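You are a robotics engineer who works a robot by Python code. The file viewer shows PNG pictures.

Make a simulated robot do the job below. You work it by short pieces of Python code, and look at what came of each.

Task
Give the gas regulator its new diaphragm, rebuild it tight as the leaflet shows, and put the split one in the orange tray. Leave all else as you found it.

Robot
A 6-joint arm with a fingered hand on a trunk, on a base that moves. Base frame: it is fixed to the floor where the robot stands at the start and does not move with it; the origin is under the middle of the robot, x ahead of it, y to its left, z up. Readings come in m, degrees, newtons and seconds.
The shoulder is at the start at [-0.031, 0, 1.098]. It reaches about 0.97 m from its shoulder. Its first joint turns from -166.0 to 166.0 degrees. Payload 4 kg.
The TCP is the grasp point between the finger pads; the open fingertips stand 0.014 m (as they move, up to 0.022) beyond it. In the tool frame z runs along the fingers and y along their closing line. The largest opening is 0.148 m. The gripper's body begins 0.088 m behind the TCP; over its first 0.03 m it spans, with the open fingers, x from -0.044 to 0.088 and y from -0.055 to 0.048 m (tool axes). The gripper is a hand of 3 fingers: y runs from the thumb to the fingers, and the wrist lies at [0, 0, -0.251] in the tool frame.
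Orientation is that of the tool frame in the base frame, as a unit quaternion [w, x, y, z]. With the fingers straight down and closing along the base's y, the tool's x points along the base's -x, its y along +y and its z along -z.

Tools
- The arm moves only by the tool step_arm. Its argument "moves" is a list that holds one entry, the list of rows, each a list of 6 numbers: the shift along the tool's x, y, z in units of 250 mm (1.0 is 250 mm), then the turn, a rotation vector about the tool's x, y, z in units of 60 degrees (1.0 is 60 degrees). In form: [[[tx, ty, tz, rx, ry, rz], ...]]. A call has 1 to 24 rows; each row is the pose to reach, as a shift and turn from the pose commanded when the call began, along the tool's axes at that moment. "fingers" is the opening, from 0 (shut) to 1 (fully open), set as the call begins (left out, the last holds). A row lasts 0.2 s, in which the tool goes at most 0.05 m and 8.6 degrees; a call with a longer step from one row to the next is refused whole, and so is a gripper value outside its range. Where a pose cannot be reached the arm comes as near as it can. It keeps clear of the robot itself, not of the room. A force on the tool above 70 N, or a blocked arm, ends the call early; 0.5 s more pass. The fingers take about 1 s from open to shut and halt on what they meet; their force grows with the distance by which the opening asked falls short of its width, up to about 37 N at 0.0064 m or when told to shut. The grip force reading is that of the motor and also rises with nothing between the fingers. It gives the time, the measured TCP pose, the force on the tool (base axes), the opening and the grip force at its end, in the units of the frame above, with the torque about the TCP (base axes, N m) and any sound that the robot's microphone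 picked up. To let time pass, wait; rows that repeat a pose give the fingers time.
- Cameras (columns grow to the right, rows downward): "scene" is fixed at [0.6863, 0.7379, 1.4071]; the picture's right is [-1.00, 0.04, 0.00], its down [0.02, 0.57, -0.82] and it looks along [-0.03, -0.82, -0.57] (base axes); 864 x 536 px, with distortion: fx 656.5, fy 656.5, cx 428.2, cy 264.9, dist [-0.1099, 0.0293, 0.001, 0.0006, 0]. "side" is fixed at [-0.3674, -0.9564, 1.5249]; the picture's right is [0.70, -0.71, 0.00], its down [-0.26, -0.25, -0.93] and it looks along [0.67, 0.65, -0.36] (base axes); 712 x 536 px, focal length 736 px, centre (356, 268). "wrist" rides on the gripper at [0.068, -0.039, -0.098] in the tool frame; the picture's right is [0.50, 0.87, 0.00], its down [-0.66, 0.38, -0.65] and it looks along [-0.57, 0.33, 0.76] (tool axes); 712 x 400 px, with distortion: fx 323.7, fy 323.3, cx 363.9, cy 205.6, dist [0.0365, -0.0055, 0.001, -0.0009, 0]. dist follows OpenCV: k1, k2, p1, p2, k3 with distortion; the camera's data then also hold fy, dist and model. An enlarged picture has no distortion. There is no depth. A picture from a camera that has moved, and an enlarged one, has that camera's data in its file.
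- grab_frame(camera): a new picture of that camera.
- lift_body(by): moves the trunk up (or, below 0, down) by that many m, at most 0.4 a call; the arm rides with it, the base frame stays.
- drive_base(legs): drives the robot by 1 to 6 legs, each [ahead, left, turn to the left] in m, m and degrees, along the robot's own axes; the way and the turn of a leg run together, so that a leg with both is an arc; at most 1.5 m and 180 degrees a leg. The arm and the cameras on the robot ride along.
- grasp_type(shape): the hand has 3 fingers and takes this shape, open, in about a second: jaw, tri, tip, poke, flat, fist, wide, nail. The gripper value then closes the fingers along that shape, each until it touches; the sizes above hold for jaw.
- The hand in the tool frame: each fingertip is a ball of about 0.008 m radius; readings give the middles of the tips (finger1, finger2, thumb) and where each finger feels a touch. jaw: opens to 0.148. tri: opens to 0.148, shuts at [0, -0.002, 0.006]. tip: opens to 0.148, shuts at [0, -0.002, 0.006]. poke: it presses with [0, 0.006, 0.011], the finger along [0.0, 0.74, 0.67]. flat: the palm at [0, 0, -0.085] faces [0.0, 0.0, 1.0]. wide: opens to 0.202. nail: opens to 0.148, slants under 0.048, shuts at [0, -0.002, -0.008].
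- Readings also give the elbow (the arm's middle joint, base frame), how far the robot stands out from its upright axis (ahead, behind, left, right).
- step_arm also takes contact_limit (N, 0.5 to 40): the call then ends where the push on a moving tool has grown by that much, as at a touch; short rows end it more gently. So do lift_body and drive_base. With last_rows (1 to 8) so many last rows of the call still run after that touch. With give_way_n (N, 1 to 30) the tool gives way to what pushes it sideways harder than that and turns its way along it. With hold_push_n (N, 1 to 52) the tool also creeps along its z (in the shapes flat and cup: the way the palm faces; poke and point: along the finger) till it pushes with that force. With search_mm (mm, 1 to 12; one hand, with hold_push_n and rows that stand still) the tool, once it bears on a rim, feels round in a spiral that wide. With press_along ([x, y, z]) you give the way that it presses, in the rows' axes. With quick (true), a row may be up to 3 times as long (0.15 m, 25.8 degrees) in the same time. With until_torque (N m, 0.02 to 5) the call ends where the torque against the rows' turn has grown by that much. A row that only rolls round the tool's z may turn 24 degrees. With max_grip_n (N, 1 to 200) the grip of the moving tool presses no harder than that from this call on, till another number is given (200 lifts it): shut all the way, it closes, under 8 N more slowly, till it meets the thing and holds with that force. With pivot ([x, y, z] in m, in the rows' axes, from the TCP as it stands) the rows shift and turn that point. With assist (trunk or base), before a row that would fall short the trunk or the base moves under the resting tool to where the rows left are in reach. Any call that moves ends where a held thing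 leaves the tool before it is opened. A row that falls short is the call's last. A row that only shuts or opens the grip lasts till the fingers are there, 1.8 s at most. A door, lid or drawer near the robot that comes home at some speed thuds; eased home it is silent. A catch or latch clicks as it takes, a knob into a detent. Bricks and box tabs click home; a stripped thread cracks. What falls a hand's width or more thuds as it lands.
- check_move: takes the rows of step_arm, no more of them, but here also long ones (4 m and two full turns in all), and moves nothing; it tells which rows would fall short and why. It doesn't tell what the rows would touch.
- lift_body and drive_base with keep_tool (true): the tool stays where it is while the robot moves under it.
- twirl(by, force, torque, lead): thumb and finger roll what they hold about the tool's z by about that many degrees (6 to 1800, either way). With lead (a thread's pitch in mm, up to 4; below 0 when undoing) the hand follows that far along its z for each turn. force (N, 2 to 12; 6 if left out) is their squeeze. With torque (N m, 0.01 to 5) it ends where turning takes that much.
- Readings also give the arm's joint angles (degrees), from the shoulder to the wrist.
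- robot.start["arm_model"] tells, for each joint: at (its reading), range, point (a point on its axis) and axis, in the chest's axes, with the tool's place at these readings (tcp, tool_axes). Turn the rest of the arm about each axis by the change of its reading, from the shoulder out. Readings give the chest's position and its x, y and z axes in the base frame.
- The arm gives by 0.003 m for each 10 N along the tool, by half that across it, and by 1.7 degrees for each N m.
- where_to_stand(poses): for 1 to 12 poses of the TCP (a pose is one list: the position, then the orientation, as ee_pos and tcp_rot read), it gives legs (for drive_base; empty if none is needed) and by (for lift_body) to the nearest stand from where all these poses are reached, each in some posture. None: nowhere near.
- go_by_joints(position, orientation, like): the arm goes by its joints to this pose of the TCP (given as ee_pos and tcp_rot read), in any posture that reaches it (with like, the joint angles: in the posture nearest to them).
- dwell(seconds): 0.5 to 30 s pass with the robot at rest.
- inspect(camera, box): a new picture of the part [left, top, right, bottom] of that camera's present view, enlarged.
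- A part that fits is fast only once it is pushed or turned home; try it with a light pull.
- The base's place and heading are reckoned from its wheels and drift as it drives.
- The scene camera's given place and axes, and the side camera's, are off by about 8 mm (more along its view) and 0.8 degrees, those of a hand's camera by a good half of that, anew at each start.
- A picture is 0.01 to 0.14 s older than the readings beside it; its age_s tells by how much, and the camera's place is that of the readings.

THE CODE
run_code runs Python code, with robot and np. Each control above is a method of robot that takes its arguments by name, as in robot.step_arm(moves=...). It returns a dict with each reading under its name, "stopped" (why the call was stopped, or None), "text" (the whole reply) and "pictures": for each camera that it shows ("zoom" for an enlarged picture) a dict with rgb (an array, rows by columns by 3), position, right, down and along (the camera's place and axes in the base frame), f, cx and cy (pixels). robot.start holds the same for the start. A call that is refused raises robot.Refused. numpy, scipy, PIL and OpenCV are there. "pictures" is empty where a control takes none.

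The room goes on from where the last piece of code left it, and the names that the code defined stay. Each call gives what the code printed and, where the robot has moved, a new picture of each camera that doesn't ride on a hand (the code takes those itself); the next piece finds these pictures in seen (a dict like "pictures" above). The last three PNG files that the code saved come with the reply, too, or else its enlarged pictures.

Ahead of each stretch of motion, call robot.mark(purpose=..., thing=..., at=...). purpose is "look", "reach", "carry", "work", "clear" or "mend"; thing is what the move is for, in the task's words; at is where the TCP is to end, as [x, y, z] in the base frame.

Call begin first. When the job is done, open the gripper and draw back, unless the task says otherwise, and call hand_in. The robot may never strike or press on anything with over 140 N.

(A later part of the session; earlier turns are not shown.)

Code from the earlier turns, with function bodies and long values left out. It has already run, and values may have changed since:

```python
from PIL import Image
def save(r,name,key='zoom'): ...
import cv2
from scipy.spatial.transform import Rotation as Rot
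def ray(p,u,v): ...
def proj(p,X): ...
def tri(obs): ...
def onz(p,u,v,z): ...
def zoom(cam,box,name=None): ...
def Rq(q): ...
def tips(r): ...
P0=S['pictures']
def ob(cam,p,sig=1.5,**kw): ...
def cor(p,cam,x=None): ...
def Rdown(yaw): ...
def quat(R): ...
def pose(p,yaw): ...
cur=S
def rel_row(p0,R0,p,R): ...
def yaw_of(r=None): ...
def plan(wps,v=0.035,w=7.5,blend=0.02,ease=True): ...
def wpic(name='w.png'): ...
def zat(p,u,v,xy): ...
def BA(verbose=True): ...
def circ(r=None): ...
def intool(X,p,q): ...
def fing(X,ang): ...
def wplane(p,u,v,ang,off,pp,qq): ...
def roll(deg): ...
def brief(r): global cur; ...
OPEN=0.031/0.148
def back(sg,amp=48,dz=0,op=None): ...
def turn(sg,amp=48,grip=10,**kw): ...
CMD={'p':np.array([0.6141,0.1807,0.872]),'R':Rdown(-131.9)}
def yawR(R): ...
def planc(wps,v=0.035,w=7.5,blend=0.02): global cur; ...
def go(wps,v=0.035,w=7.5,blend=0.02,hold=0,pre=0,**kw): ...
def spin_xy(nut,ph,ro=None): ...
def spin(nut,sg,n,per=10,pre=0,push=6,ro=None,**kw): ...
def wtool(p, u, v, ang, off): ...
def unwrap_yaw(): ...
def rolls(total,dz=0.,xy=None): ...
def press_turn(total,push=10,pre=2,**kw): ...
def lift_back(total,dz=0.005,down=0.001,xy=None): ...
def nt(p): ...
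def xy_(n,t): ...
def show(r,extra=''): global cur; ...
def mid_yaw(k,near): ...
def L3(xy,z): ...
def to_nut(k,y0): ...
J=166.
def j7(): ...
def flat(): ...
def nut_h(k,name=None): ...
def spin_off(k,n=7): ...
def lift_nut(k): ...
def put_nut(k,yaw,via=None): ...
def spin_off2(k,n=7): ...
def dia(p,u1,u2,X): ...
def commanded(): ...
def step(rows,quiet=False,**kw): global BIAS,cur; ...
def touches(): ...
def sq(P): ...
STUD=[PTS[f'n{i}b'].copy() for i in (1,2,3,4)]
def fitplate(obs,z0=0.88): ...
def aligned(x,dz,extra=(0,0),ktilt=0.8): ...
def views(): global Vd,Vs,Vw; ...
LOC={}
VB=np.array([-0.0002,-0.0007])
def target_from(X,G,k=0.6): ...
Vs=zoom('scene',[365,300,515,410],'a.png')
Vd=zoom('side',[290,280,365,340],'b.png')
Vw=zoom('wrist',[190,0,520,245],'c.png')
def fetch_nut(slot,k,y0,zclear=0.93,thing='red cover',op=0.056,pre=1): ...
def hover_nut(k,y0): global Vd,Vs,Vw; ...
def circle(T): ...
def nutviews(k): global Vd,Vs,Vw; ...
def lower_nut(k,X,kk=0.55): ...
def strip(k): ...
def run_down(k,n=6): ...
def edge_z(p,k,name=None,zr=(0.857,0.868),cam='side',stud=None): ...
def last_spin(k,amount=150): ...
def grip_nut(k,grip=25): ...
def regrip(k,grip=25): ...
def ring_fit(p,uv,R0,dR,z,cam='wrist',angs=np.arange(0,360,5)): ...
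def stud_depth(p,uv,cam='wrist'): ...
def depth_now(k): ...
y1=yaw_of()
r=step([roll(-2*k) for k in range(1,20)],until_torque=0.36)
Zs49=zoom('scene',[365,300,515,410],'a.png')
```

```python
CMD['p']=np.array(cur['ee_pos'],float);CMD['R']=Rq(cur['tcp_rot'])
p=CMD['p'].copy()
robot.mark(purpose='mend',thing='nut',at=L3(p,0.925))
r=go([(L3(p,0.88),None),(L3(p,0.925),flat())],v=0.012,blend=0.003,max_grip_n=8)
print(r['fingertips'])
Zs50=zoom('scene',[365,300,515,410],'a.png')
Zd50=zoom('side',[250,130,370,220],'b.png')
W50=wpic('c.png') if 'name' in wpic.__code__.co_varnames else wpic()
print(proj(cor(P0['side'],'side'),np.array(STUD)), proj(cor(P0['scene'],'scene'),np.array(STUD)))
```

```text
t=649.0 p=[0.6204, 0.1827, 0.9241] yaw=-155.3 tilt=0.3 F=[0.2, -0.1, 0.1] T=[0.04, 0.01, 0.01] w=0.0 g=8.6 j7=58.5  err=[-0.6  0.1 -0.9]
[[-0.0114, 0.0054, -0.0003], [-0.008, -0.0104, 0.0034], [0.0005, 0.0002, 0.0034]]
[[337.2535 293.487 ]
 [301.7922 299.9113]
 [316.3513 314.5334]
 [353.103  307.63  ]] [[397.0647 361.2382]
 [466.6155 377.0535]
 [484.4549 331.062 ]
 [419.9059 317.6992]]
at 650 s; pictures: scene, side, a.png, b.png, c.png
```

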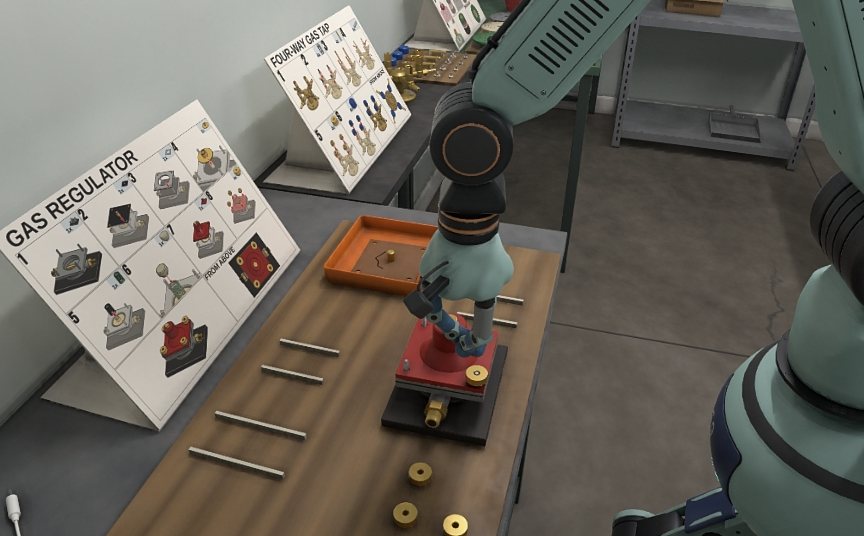

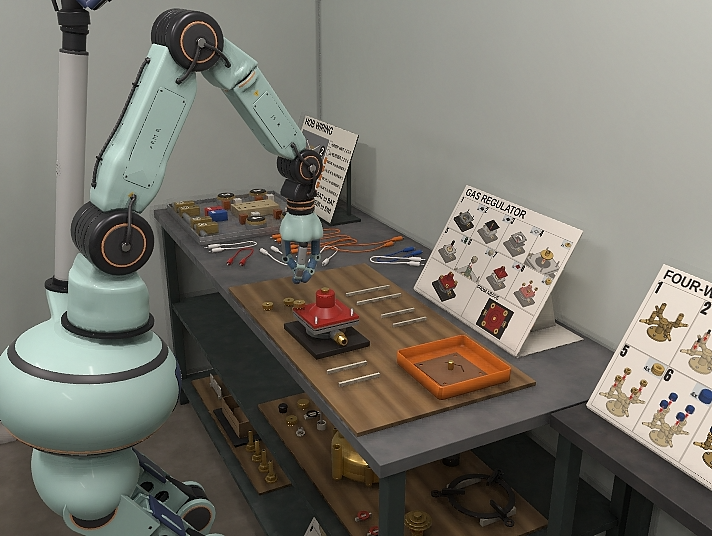

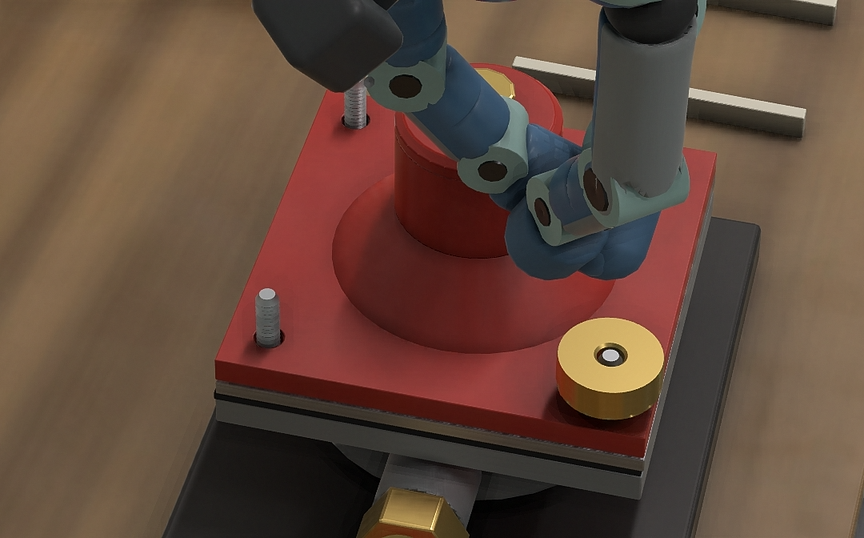

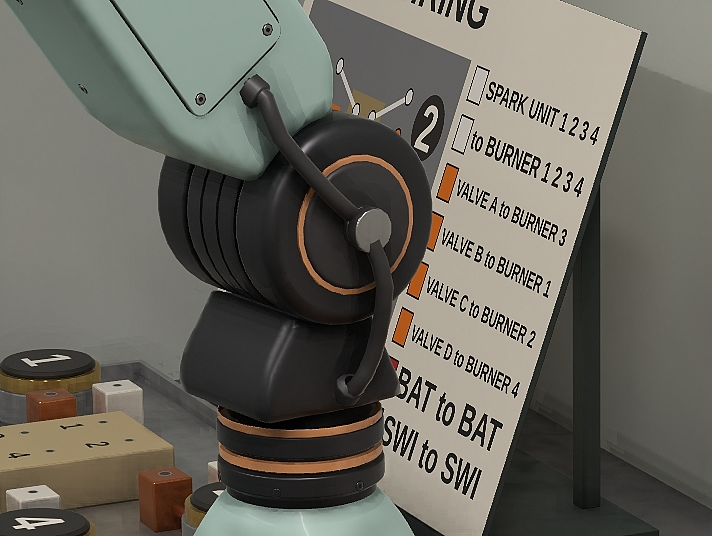

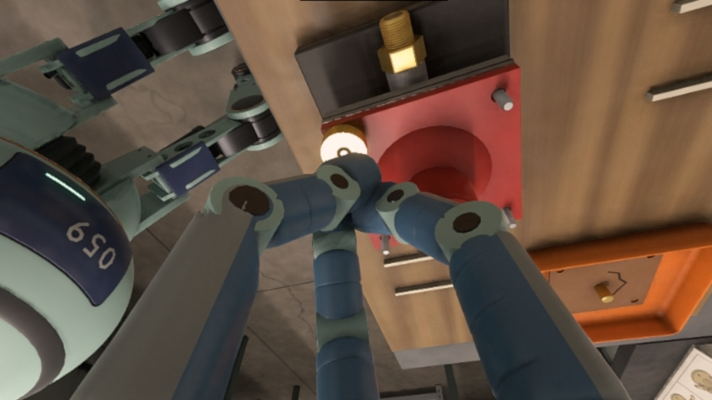

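```python
Zd50=zoom('side',[280,278,368,344],'a.png')
Zs51=zoom('scene',[375,450,500,536],'b.png')
Zd51=zoom('side',[250,280,322,334],'c.png')
print(onz(cor(Zs50,'scene'),267,294,0.8697),onz(cor(Zs50,'scene'),610,356,0.8697))
print(onz(cor(W50,'wrist'),508,105,0.8697),onz(cor(W50,'wrist'),386,251,0.8697),onz(cor(W50,'wrist'),510,224,0.8697))
```

```text
[0.6842 0.15   0.8697] [0.6022 0.1752 0.8697]
[0.685  0.1503 0.8697] [0.5786 0.0937 0.8697] [0.659  0.0699 0.8697]
at 654 s; pictures: a.png, b.png, c.png
```

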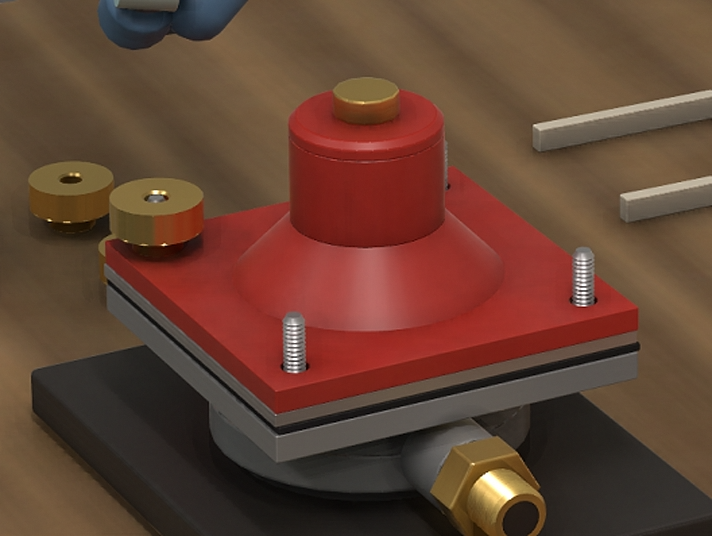

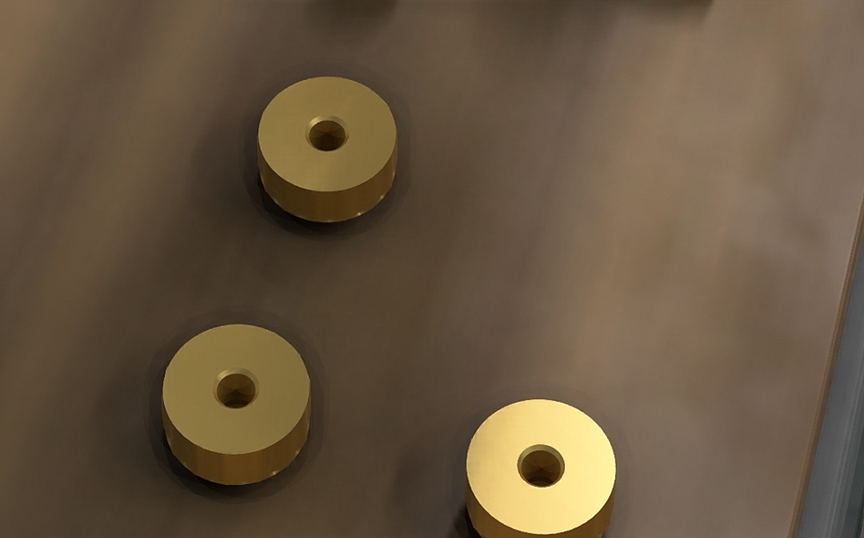

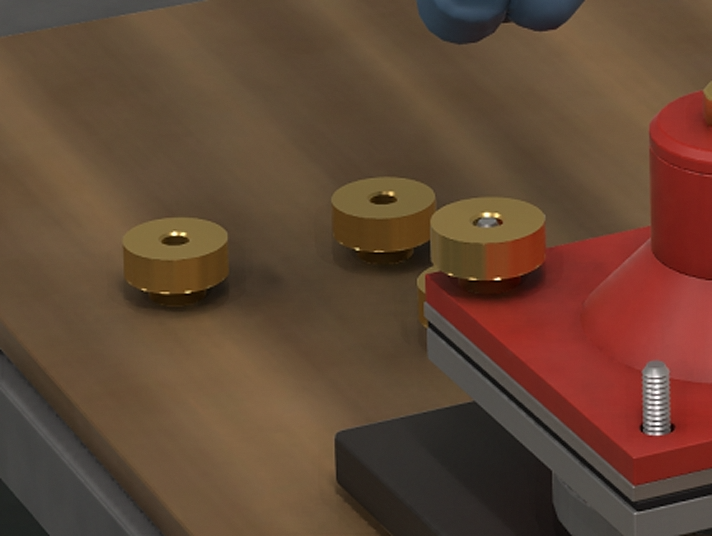

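```python
cS=cor(Zs50,'scene');cD=cor(Zd50,'side')
print('n2 tri',tri([(cS,610.5,356),(cD,156,197.5)]))
print('n3 side',onz(cD,294,316,0.8697),'n4 side',onz(cD,583.5,251,0.8697))
print('n1 scene',onz(cS,267,294,0.8697))
print('n3 tri',tri([(cor(W50,'wrist'),386,251),(cD,294,316)]),'n4 tri',tri([(cor(W50,'wrist'),510,224),(cD,583.5,251)]))
P=[onz(cS,267,294,0.8697),onz(cS,610.5,356,0.8697),onz(cD,294,316,0.8697),onz(cD,583.5,251,0.8697)]
print(sq(P),[np.linalg.norm(P[i]-P[i-1]) for i in range(4)])
c1=cor(Zs51,'scene');c2=cor(Zd51,'side')
print('slot n3',onz(c1,327.5,133.5,0.8054))
print('slot n1',onz(c1,236.5,389,0.8054),tri([(c1,236.5,389),(c2,383.5,197.5)]))
print('slot n4',onz(c1,541,466.5,0.8054),tri([(c1,541,466.5),(c2,175.5,238.5)]))
print(LOC)
```

```text
n2 tri (array([0.602 , 0.1752, 0.8696]), [0.0, 0.0])
n3 side [0.5764 0.0921 0.8697] n4 side [0.6585 0.0675 0.8697]
n1 scene [0.6842 0.15   0.8697]
n3 tri (array([0.5779, 0.0932, 0.8689]), [0.0004, 0.0004]) n4 tri (array([0.6592, 0.0686, 0.8689]), [0.0004, 0.0004])
(array([0.6303, 0.1212]), np.float64(-17.05460630041363), np.float64(0.08626516682200568)) [np.float64(0.08645018969691237), np.float64(0.08590133985501301), np.float64(0.08691948260986933), np.float64(0.08578745992690007)]
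slot n3 [0.6717 0.2631 0.8054]
slot n1 [0.6894 0.3155 0.8054] (array([0.6895, 0.3153, 0.8052]), [0.0001, 0.0001])
slot n4 [0.6377 0.3328 0.8054] (array([0.6378, 0.3325, 0.8051]), [0.0001, 0.0001])
{'disc': array([0.7863, 0.2819, 0.8032]), 'n2': array([0.6269, 0.283 , 0.8054]), 'n4': array([0.6446, 0.3343, 0.8053]), 'n1': array([0.6961, 0.3166, 0.8054]), 'n3': array([0.6778, 0.2647, 0.8054]), 'cap': array([0.7372, 0.2316, 0.8054]), 'spring': array([0.7643, 0.3627, 0.829 ])}
at 654 s; pictures: none, as the robot has not moved
```

```python
Pm=[np.array(a) for a in ([0.6842,0.1500],[0.6021,0.1752],[0.5772,0.0930],[0.6590,0.0681])]
CEN,YS,side_=sq(Pm);print(CEN,YS,side_)
a=np.radians(YS);nn=np.array([np.cos(a),np.sin(a)]);tt=np.array([-np.sin(a),np.cos(a)])
STUD=[np.r_[CEN+0.04288*(i*nn+j*tt),0.8697] for i,j in [(1,1),(-1,1),(-1,-1),(1,-1)]]
NUT={f'n{i+1}':STUD[i][:2]+np.array(VB)*[1,0.6] for i in range(4)}
LOC['n3']=np.array([0.6717,0.2631,0.8054]);LOC['n1']=np.array([0.6894,0.3154,0.8054]);LOC['n4']=np.array([0.6377,0.3327,0.8054])
print(STUD)
k='n4';y0=mid_yaw(k,-90)+24;print(y0)
p=CMD['p'].copy();T=LOC[k][:2]+VB;y=yawR(CMD['R']);dy=y0-y
robot.mark(purpose='reach',thing='nut',at=L3(T,0.8068))
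r=go([(L3(p[:2]+0.8*(T-p[:2]),0.915),y+0.6*dy),(L3(T,0.87),y+0.9*dy),(L3(T,0.828),y0)],v=0.033,w=8,blend=0.02,fingers=0.034/0.148,max_grip_n=10)
print(r['fingertips']);circ()
Wp=zoom('wrist',[270,100,450,230],'c.png')
```

```text
[0.6306 0.1216] -16.987272872662533 0.08574098229675281
[array([0.6842, 0.1501, 0.8697]), array([0.6021, 0.1751, 0.8697]), array([0.5771, 0.0931, 0.8697]), array([0.6591, 0.068 , 0.8697])]
-68.33886749116937
t=657.0 p=[0.6347, 0.3321, 0.8278] yaw=-68.2 tilt=0.2 F=[0.3, 0.3, 0.8] T=[-0.02, 0.01, 0.0] w=0.0342 g=0.1 j7=0.7  err=[-2.8  0.1 -0.2]
[[0.0219, 0.0131, 0.0064], [-0.0215, 0.0118, 0.0056], [-0.0001, -0.0256, 0.0061]]
circle tool [ 0.5845 -0.3859] r 25.2 base [0.6341 0.3325 0.8218]
at 657 s; pictures: scene, side, c.png
```

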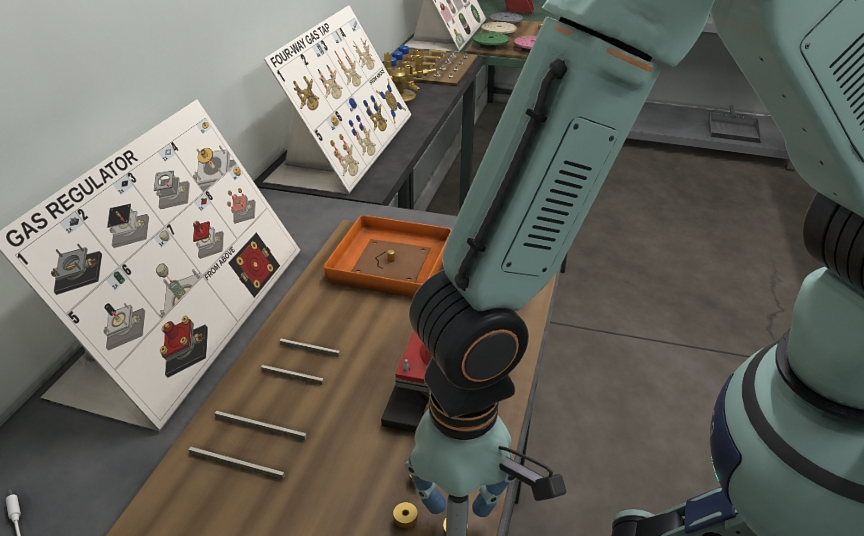

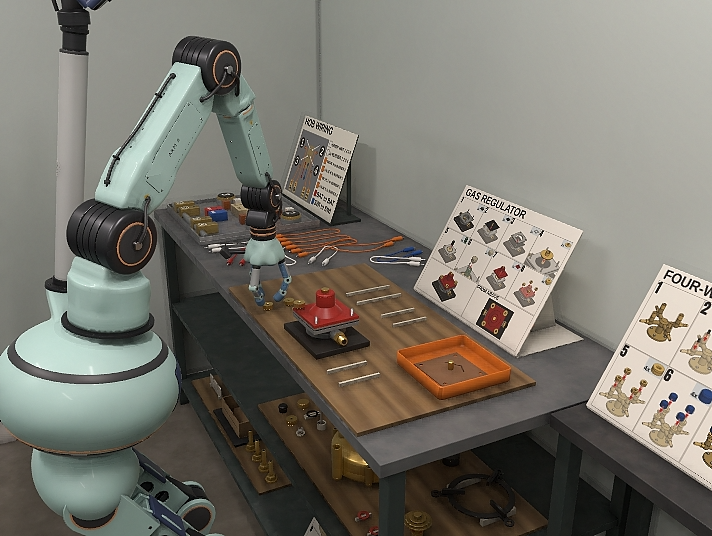

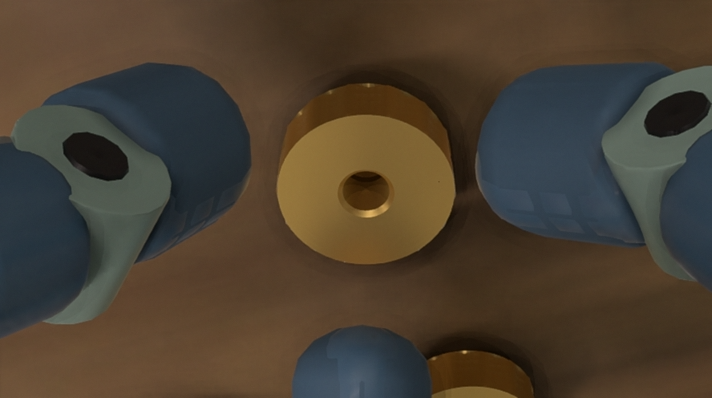

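```python
print(onz(cor(Wp,'wrist'),366,194,0.8054))
T=LOC[k][:2]+VB+[0.001,0]
go([(L3(T,0.8068),y0)],v=0.008,hold=1,contact_limit=3)
r=step([[0]*6,[0]*6],fingers=0,max_grip_n=10);circ();print(r.get('touch'))
if not r['stopped'] and 0.02<r['width']<0.028 and len(r.get('touch',[]))==3:
    hover_nut(k,y0)
```

```text
[0.6373 0.3332 0.8054]
t=658.3 p=[0.6379, 0.3315, 0.8067] yaw=-68.4 tilt=0.1 F=[-0.3, 0.0, 0.2] T=[0.02, 0.01, 0.01] w=0.0342 g=0.0 j7=1.4  err=[-0.6 -0.5 -0.1]
t=659.7 p=[0.6378, 0.3315, 0.8067] yaw=-68.4 tilt=0.1 F=[-0.02, 0.12, 0.06] T=[-0.02, 0.0, -0.01] w=0.0225 g=10.4 j7=1.4  err=[-0.6 -0.4 -0.1]
circle tool [ 1.0569 -0.2816] r 18.1 base [0.6372 0.3324 0.8017]
[[0.0117, 0.0072, 0.0056], [-0.0102, 0.0068, 0.0054], [0.0008, -0.0133, 0.0054]]
t=663.6 p=[0.6591, 0.0665, 0.893] yaw=-68.2 tilt=0.2 F=[-0.6, 0.4, -0.4] T=[0.01, -0.04, 0.05] w=0.023 g=9.7 j7=-44.9  err=[-0.2 -0.6  1.5]
circle tool [1.6347 0.0084] r 18.4 base [0.6585 0.068  0.888 ]
at 664 s; pictures: scene, side, a.png, b.png, c.png
```

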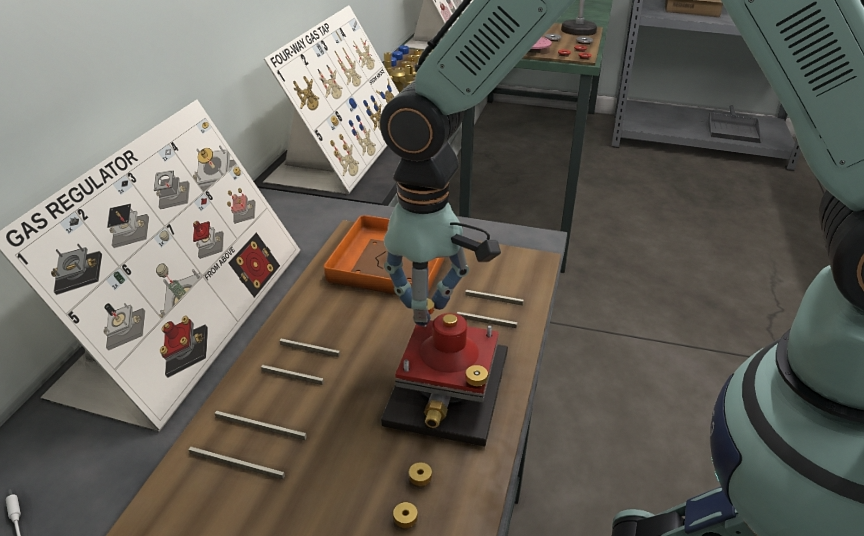

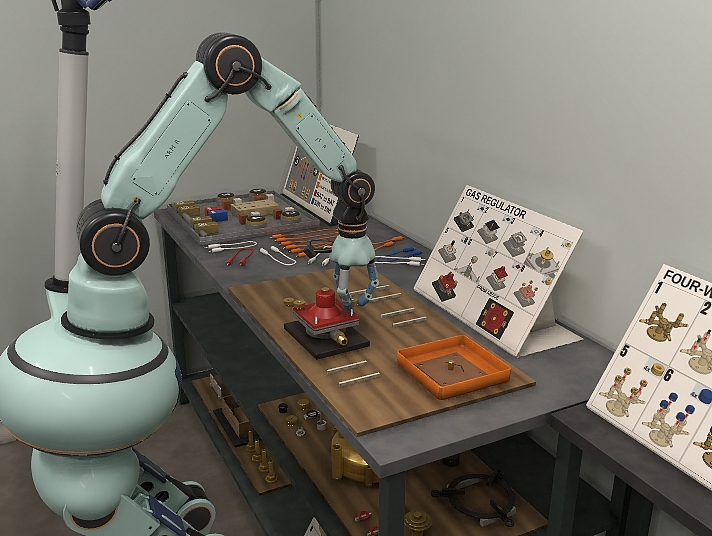

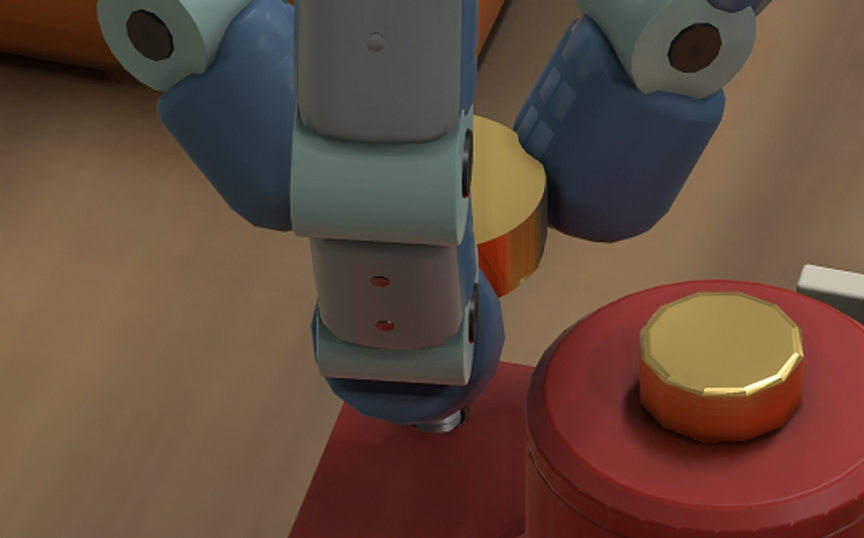

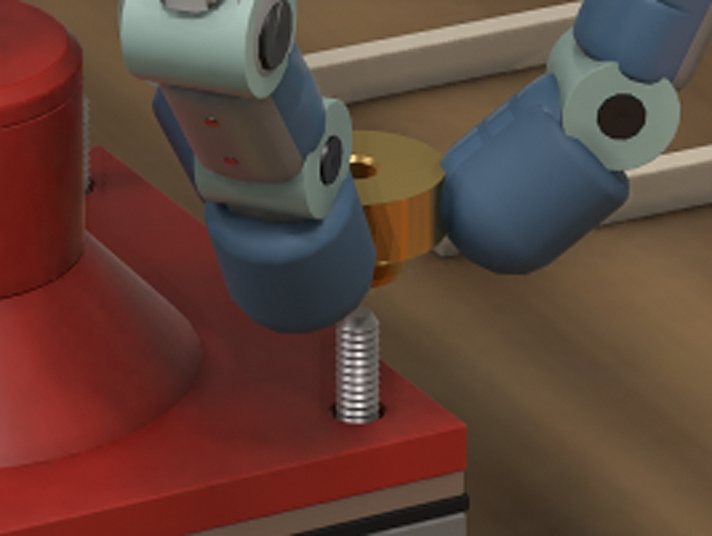

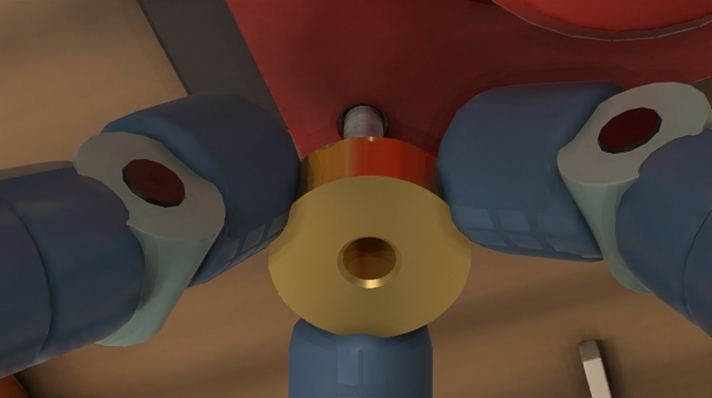

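```python
X,e=tri([(cor(Vw,'wrist'),369.5,262),(cor(Vd,'side'),355,167)]);print(X,e,STUD[3])
def ringdraw(pic,cam,C,r,col=(0,255,0),img=None):
    im=np.ascontiguousarray(np.asarray(pic['rgb']).astype(np.uint8)).copy() if img is None else img
    A=np.linspace(0,2*np.pi,40,endpoint=False);uv=proj(cor(pic,cam),np.c_[C[0]+r*np.cos(A),C[1]+r*np.sin(A),np.full(40,C[2])])
    for u,v in uv: cv2.circle(im,(int(round(u)),int(round(v))),1,col,-1)
    return im
def overlay(X,k):
    G=STUD[int(k[1])-1]
    for pic,cam,nm in [(Vs,'scene','a.png'),(Vd,'side','b.png'),(Vw,'wrist','c.png')]:
        im=ringdraw(pic,cam,X,0.01275);im=ringdraw(pic,cam,X,0.004,img=im);im=ringdraw(pic,cam,G,0.0019,(255,0,255),im);im=ringdraw(pic,cam,L3(G,0.8545),0.0036,(255,0,255),im)
        Image.fromarray(im).save(nm)
overlay(X,k)
```

```text
[0.6586 0.0684 0.8909] [0.0002, 0.0002] [0.6591 0.068  0.8697]
at 664 s; pictures: a.png, b.png, c.png
```

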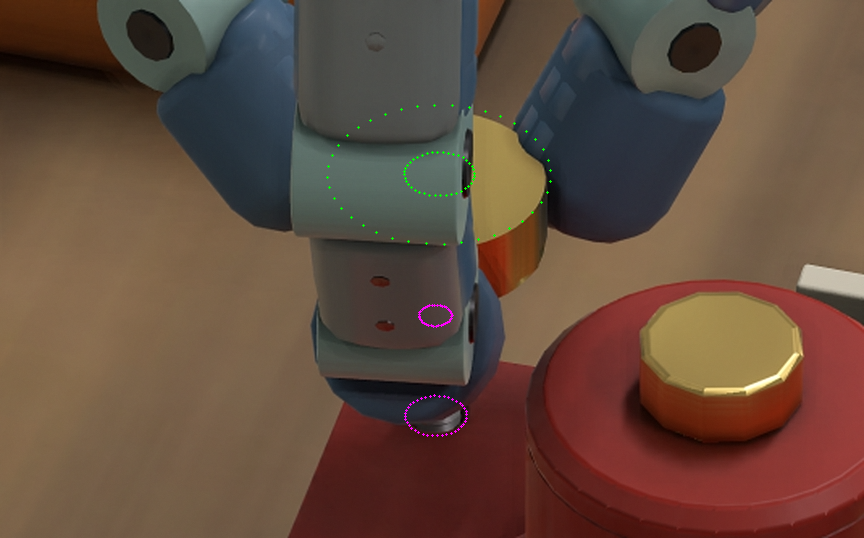

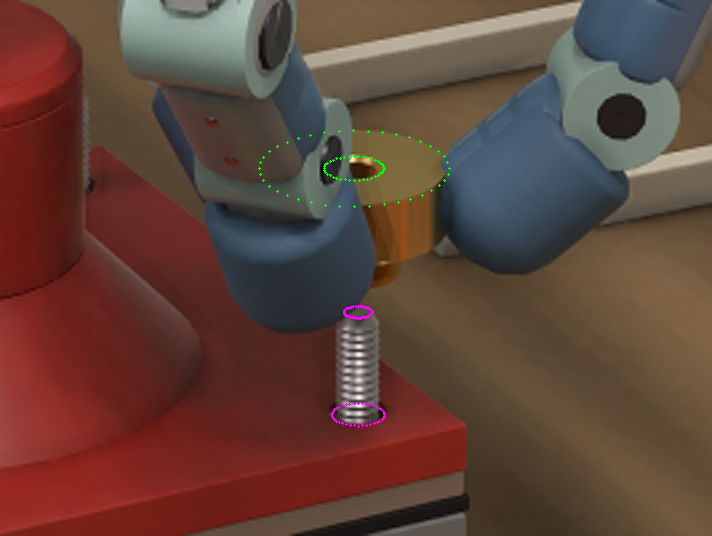

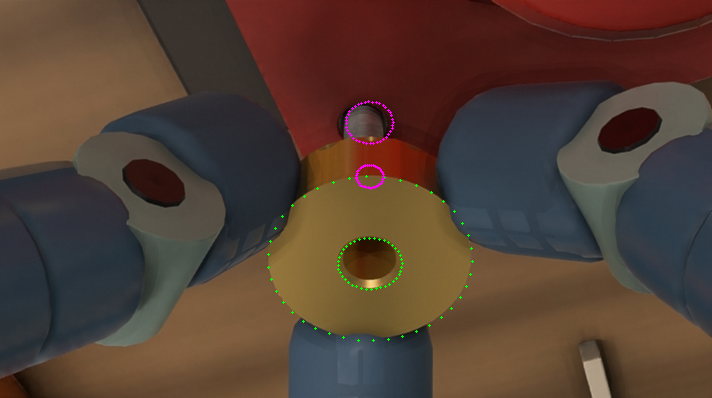

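```python
G=STUD[3];X=np.r_[G[:2]+[0.00005,0.0008],0.891]
r=lower_nut(k,X)
```

```text
offset [ 0.05  0.8  21.3 ]
t=665.9 p=[0.6591, 0.0646, 0.8763] yaw=-68.2 tilt=0.2 F=[0.0, -0.8, 0.8] T=[0.05, 0.03, 0.0] w=0.0223 g=10.0 j7=-45.1 stopped in row 9: the force on the tool changed by as much as was asked; the commanded pose now lies on the ro err=[-0.  -1.3 -0. ]
circle tool [1.5113 0.3922] r 18.1 base [0.6589 0.0662 0.8704]
at 666 s; pictures: scene, side, a.png, b.png, c.png
```

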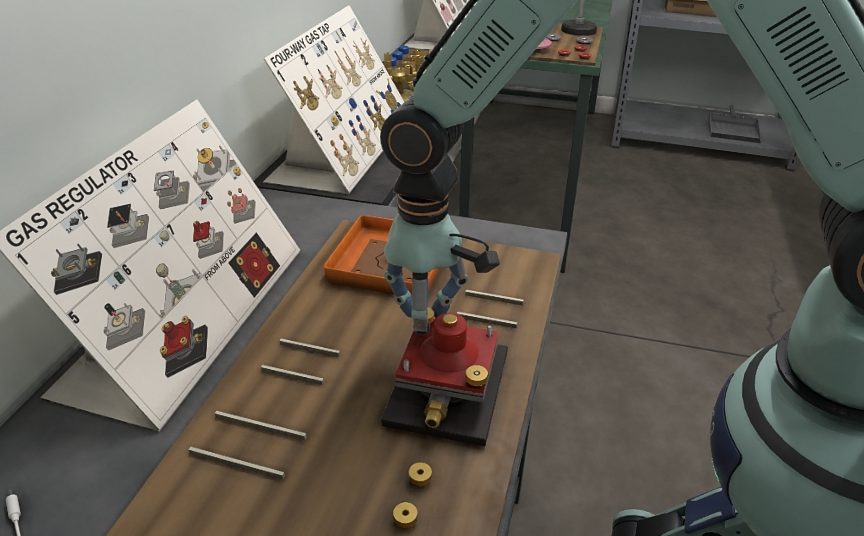

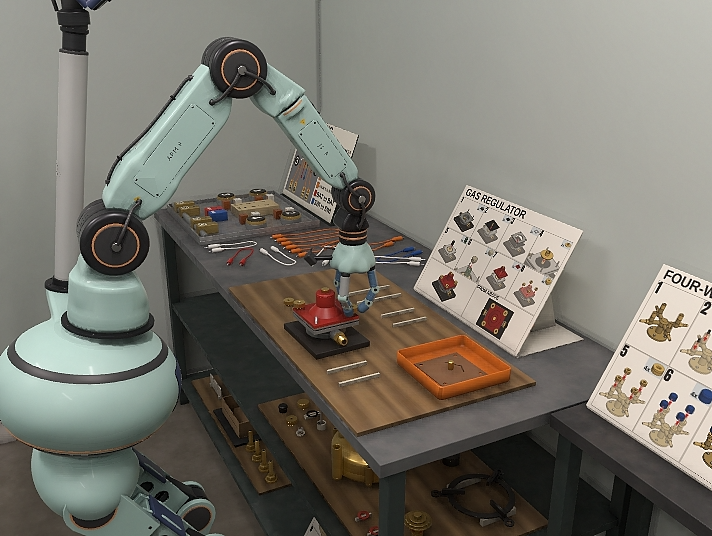

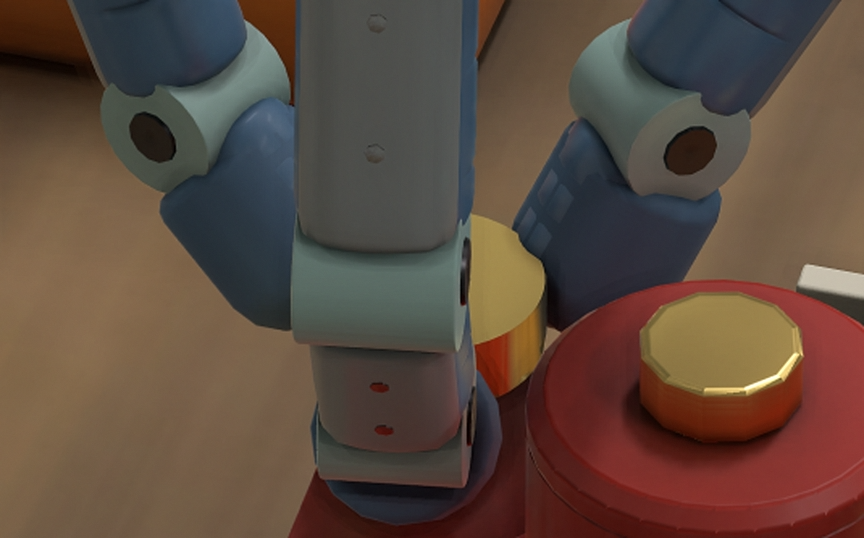

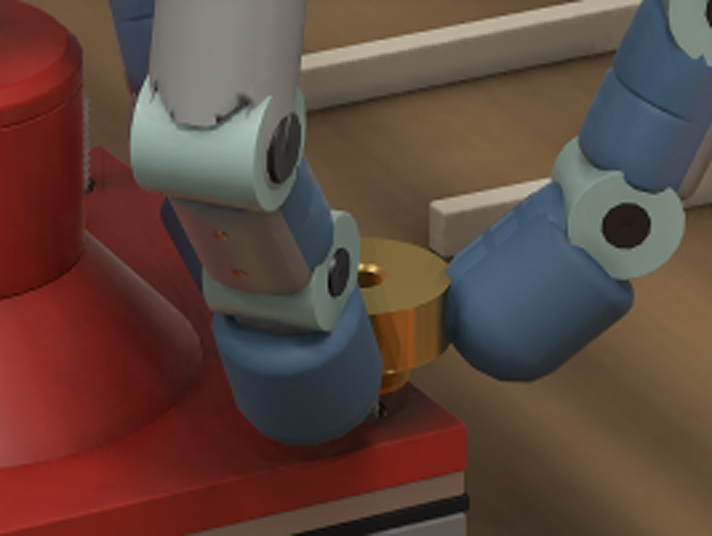

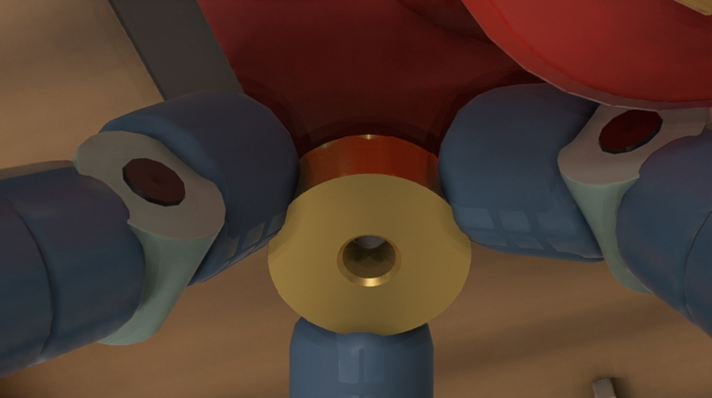

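```python
def start_nut(k,corr=(0,0)):
    c=np.r_[circle(np.array(cur['fingertips']))*0.85,0];rows=[]
    for i,a in enumerate([0,16,32,48]):
        Ri=Rot.from_rotvec([0,0,np.radians(a)]).as_matrix()
        t=c-Ri@c+CMD['R'].T@np.r_[corr,0]*min(1,(i+1)/2)
        rows.append([t[0]/0.25,t[1]/0.25,0,0,0,a/60])
    robot.mark(purpose='work',thing='nut',at=L3(NUT[k],0.886))
    r=step(rows,hold_push_n=3,quiet=True);print(brief(r));return r
def spin_down(k,n):
    N=NUT[k];ims=[strip(k)]
    go([(L3(N,0.8935),flat())],pre=1,v=0.01,fingers=OPEN,quiet=True)
    step([[0]*6],fingers=0,max_grip_n=10,quiet=True)
    for i in range(n):
        r=press_turn(-(J-j7()));print(brief(r));ims.append(strip(k))
        if r['stopped'] or i==n-1: break
        r=lift_back(j7()+J,xy=N,down=0.0012)
        if r['stopped']: print(brief(r));break
    Image.fromarray(np.hstack(ims)).save('c.png')
r=start_nut(k,(-0.0003,0.0008))
nutviews(k)
```

```text
t=667.1 p=[0.659, 0.0657, 0.8738] yaw=-116 F=[0.3, -2.9, 2.1] Tz=0.01 w=0.0237 g=9.9
at 667 s; pictures: scene, side, a.png, b.png, c.png
```

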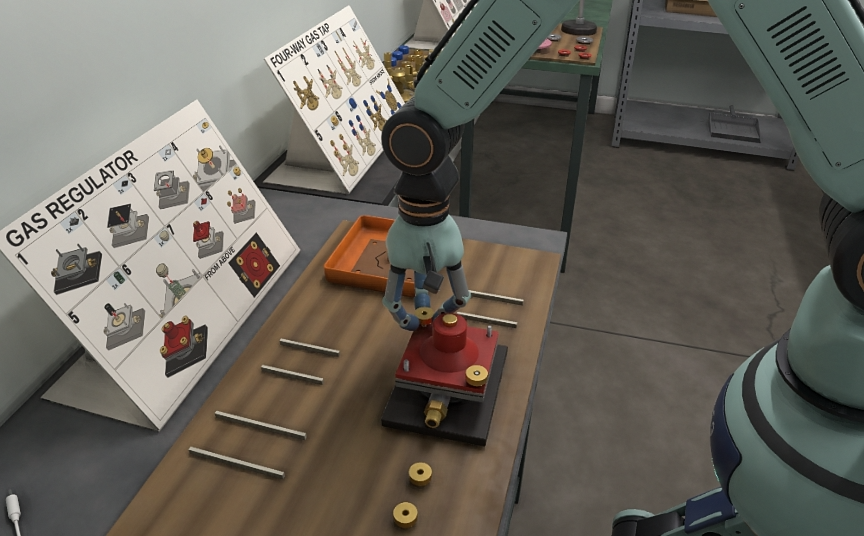

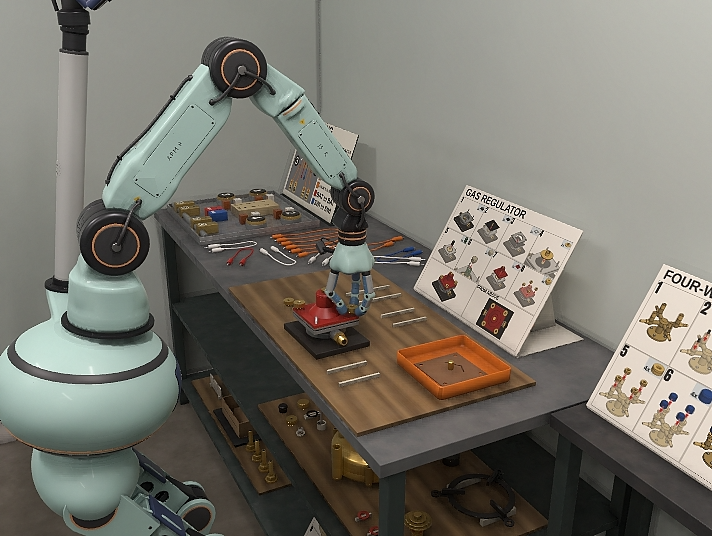

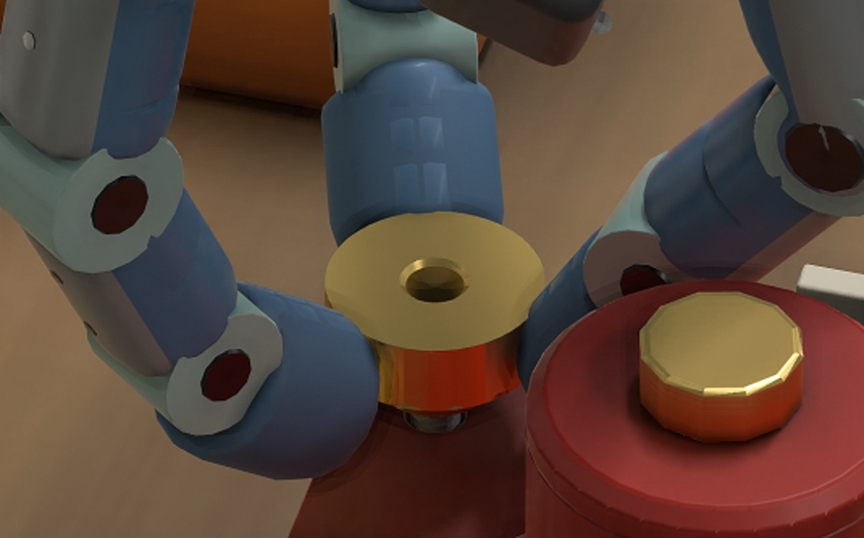

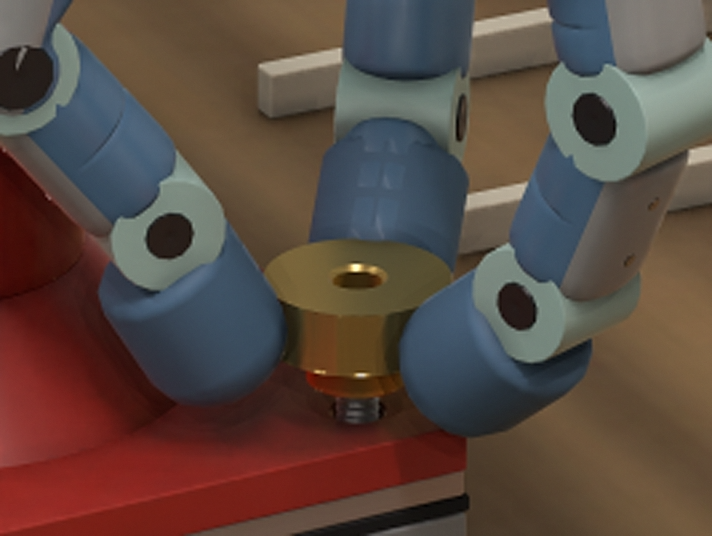

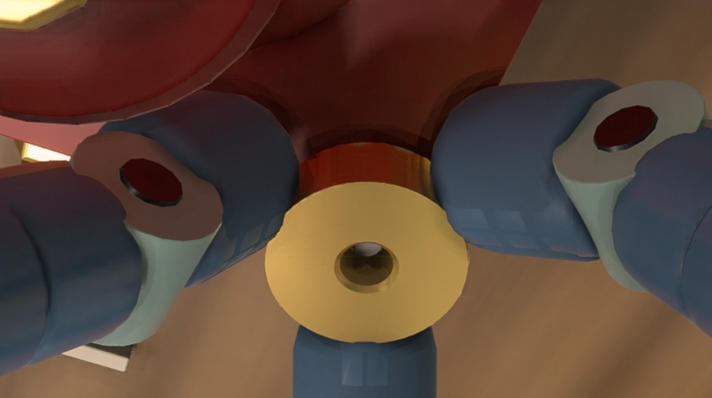

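```python
spin_down(k,6)
nut_h(k,'b.png');print(edge_z(zoom('side',[int(proj(cor(P0['side'],'side'),L3(NUT[k],0.868))[0][0])-16,int(proj(cor(P0['side'],'side'),L3(NUT[k],0.868))[0][1])-14,int(proj(cor(P0['side'],'side'),L3(NUT[k],0.868))[0][0])+16,int(proj(cor(P0['side'],'side'),L3(NUT[k],0.868))[0][1])+10]),k))
```

```text
t=673.9 p=[0.6588, 0.0686, 0.8912] yaw=81 F=[-1.1, -2.4, 10.0] Tz=0.04 w=0.0003 g=9.8  
t=681.4 p=[0.659, 0.0675, 0.8899] yaw=81 F=[-1.2, -4.9, 9.9] Tz=0.01 w=0.0003 g=10.0  
t=688.6 p=[0.6577, 0.0682, 0.8905] yaw=81 F=[-1.0, -1.0, 9.8] Tz=0.01 w=0.0003 g=9.8  
t=695.7 p=[0.6584, 0.0683, 0.8882] yaw=81 F=[0.1, -1.7, 9.6] Tz=0.03 w=0.0003 g=9.9  
t=702.7 p=[0.6581, 0.0674, 0.888] yaw=81 F=[-0.6, 0.1, 10.1] Tz=0.01 w=0.0003 g=9.8  
t=709.8 p=[0.6582, 0.0668, 0.8872] yaw=81 F=[2.3, 0.4, 9.2] Tz=0.05 w=0.0003 g=10.5  
0.8627
at 710 s; pictures: scene, side, c.png, b.png
```

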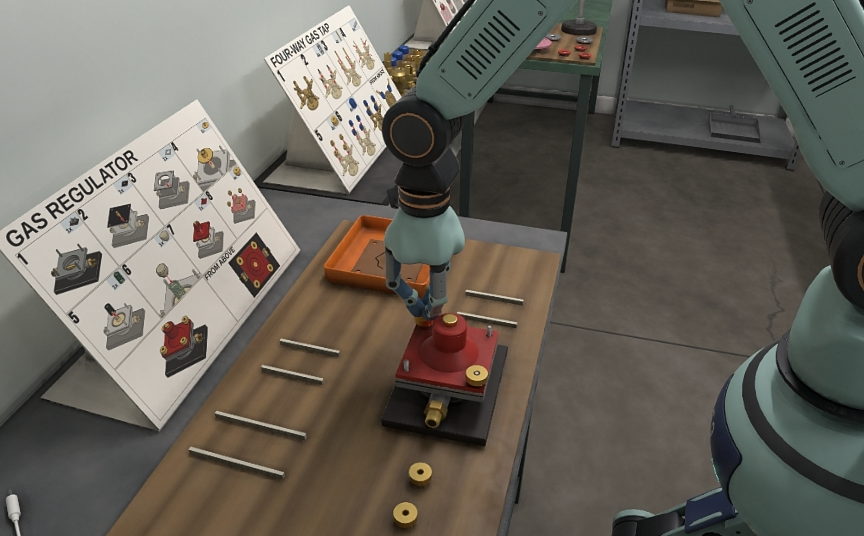

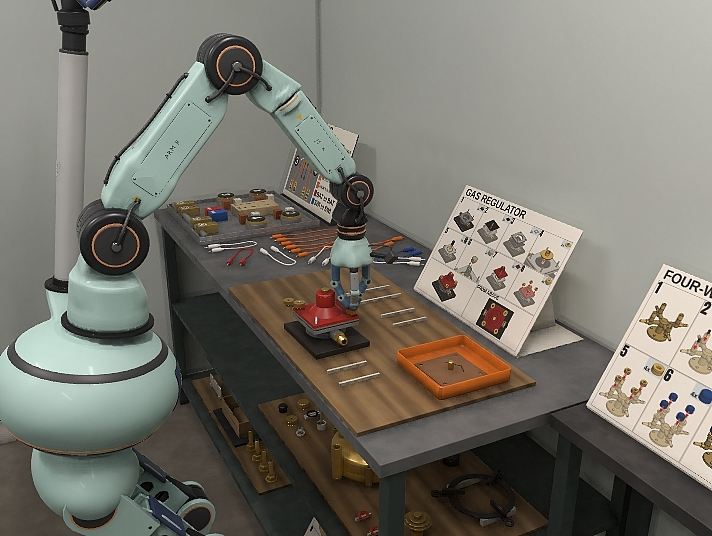

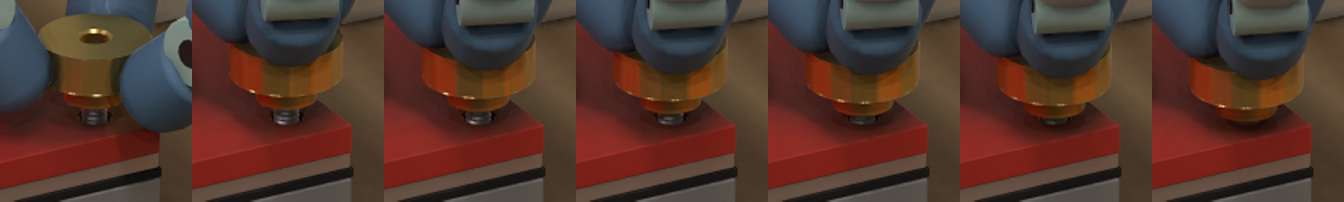

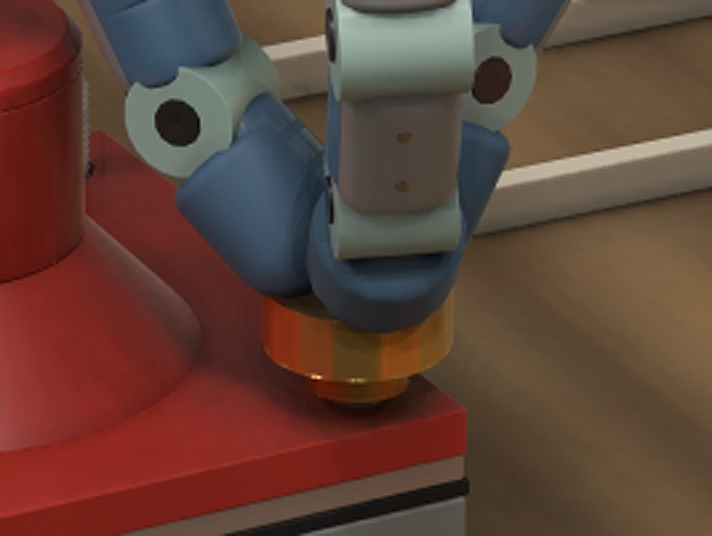

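```python
def edge_now(k):
    u,v=proj(cor(P0['side'],'side'),L3(NUT[k],0.868))[0]
    return edge_z(zoom('side',[u-16,v-14,u+16,v+10],'b.png'),k)
def more(k,n):
    for i in range(n):
        r=lift_back(j7()+J,xy=NUT[k],down=0.0012)
        if r['stopped']: print(brief(r));break
        r=press_turn(-(J-j7()));print(brief(r),edge_now(k))
        if r['stopped']: break
more(k,2)
```

```text
t=717.0 p=[0.6599, 0.0648, 0.8865] yaw=81 F=[-1.0, -4.2, 8.8] Tz=0.03 w=0.0003 g=9.7   0.8617
t=724.1 p=[0.6596, 0.0677, 0.886] yaw=81 F=[1.0, -3.8, 9.1] Tz=0.01 w=0.0003 g=10.0   0.8608
at 724 s; pictures: scene, side, b.png
```

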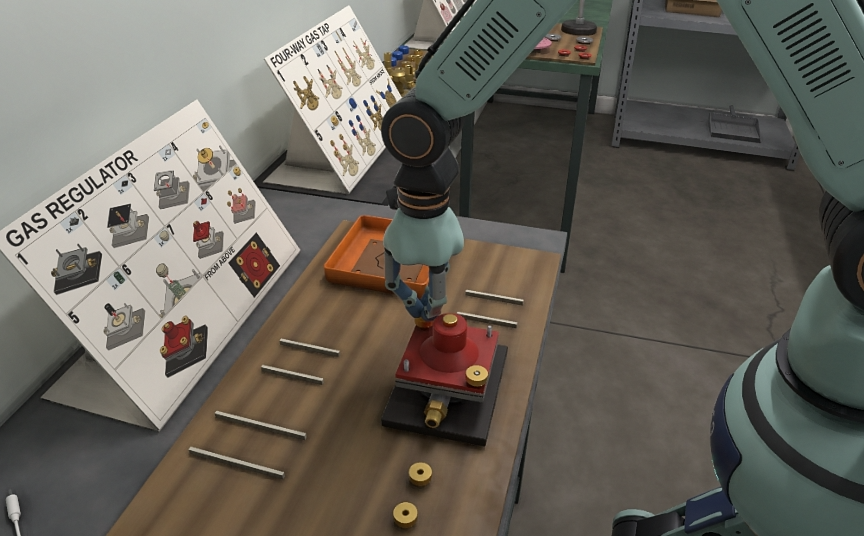

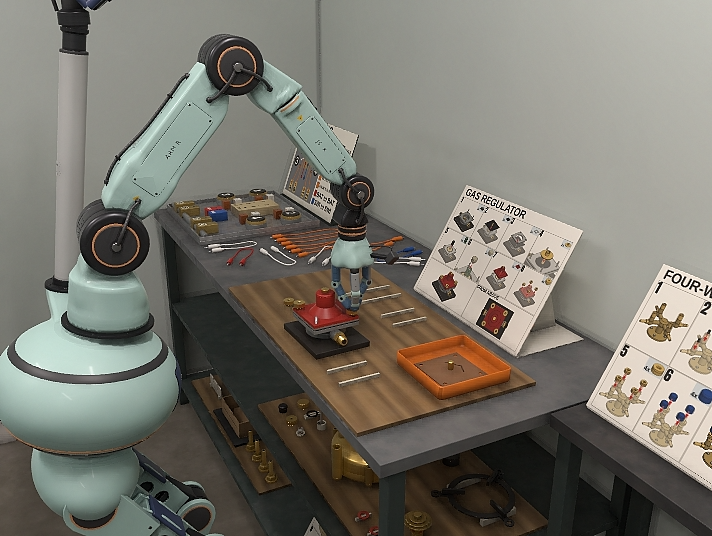

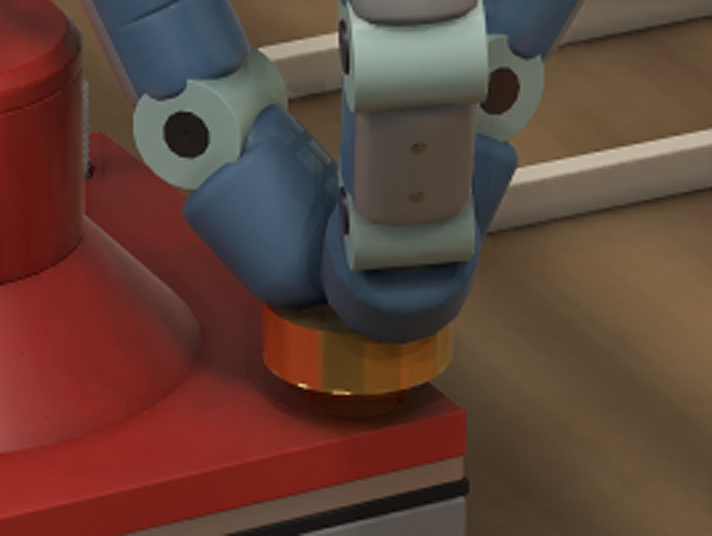

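```python
print('n2 edge',edge_now('n2'))
last_spin(k,110);print(edge_now(k))
N=NUT[k]
robot.mark(purpose='work',thing='nut',at=L3(N,0.872))
go([(L3(N,CMD['p'][2]+0.006),flat())],fingers=0.034/0.148,hold=2)
go([(L3(N,0.8722),None)],v=0.008,hold=1,contact_limit=4);circ()
depth_now(k)
```

```text
n2 edge 0.8607
t=728.4 p=[0.6589, 0.069, 0.8852] yaw=172 F=[-1.6, 0.6, 10.4] Tz=0.06 w=0.0003 g=10.4   turned 110
0.8608
t=729.4 p=[0.6577, 0.0679, 0.8886] yaw=171.7 tilt=0.2 F=[-0.15, 0.03, 0.11] T=[0.02, -0.01, 0.02] w=0.034 g=0.1 j7=75.0  err=[-1.2  0.3  0.5]
t=730.6 p=[0.6585, 0.0665, 0.871] yaw=171.7 tilt=0.2 F=[0.0, 0.6, -0.2] T=[-0.03, -0.01, 0.0] w=0.0342 g=0.1 j7=75.0  err=[-0.4 -1.1 -1.2]
circle tool [-0.1458 -0.6462] r 24.8 base [0.6585 0.0672 0.8655]
n4 stud above nut top -0.254 mm (r 4.08 2.02, res 0.00 0.00, across 0.01)
at 731 s; pictures: scene, side, b.png, c.png
```

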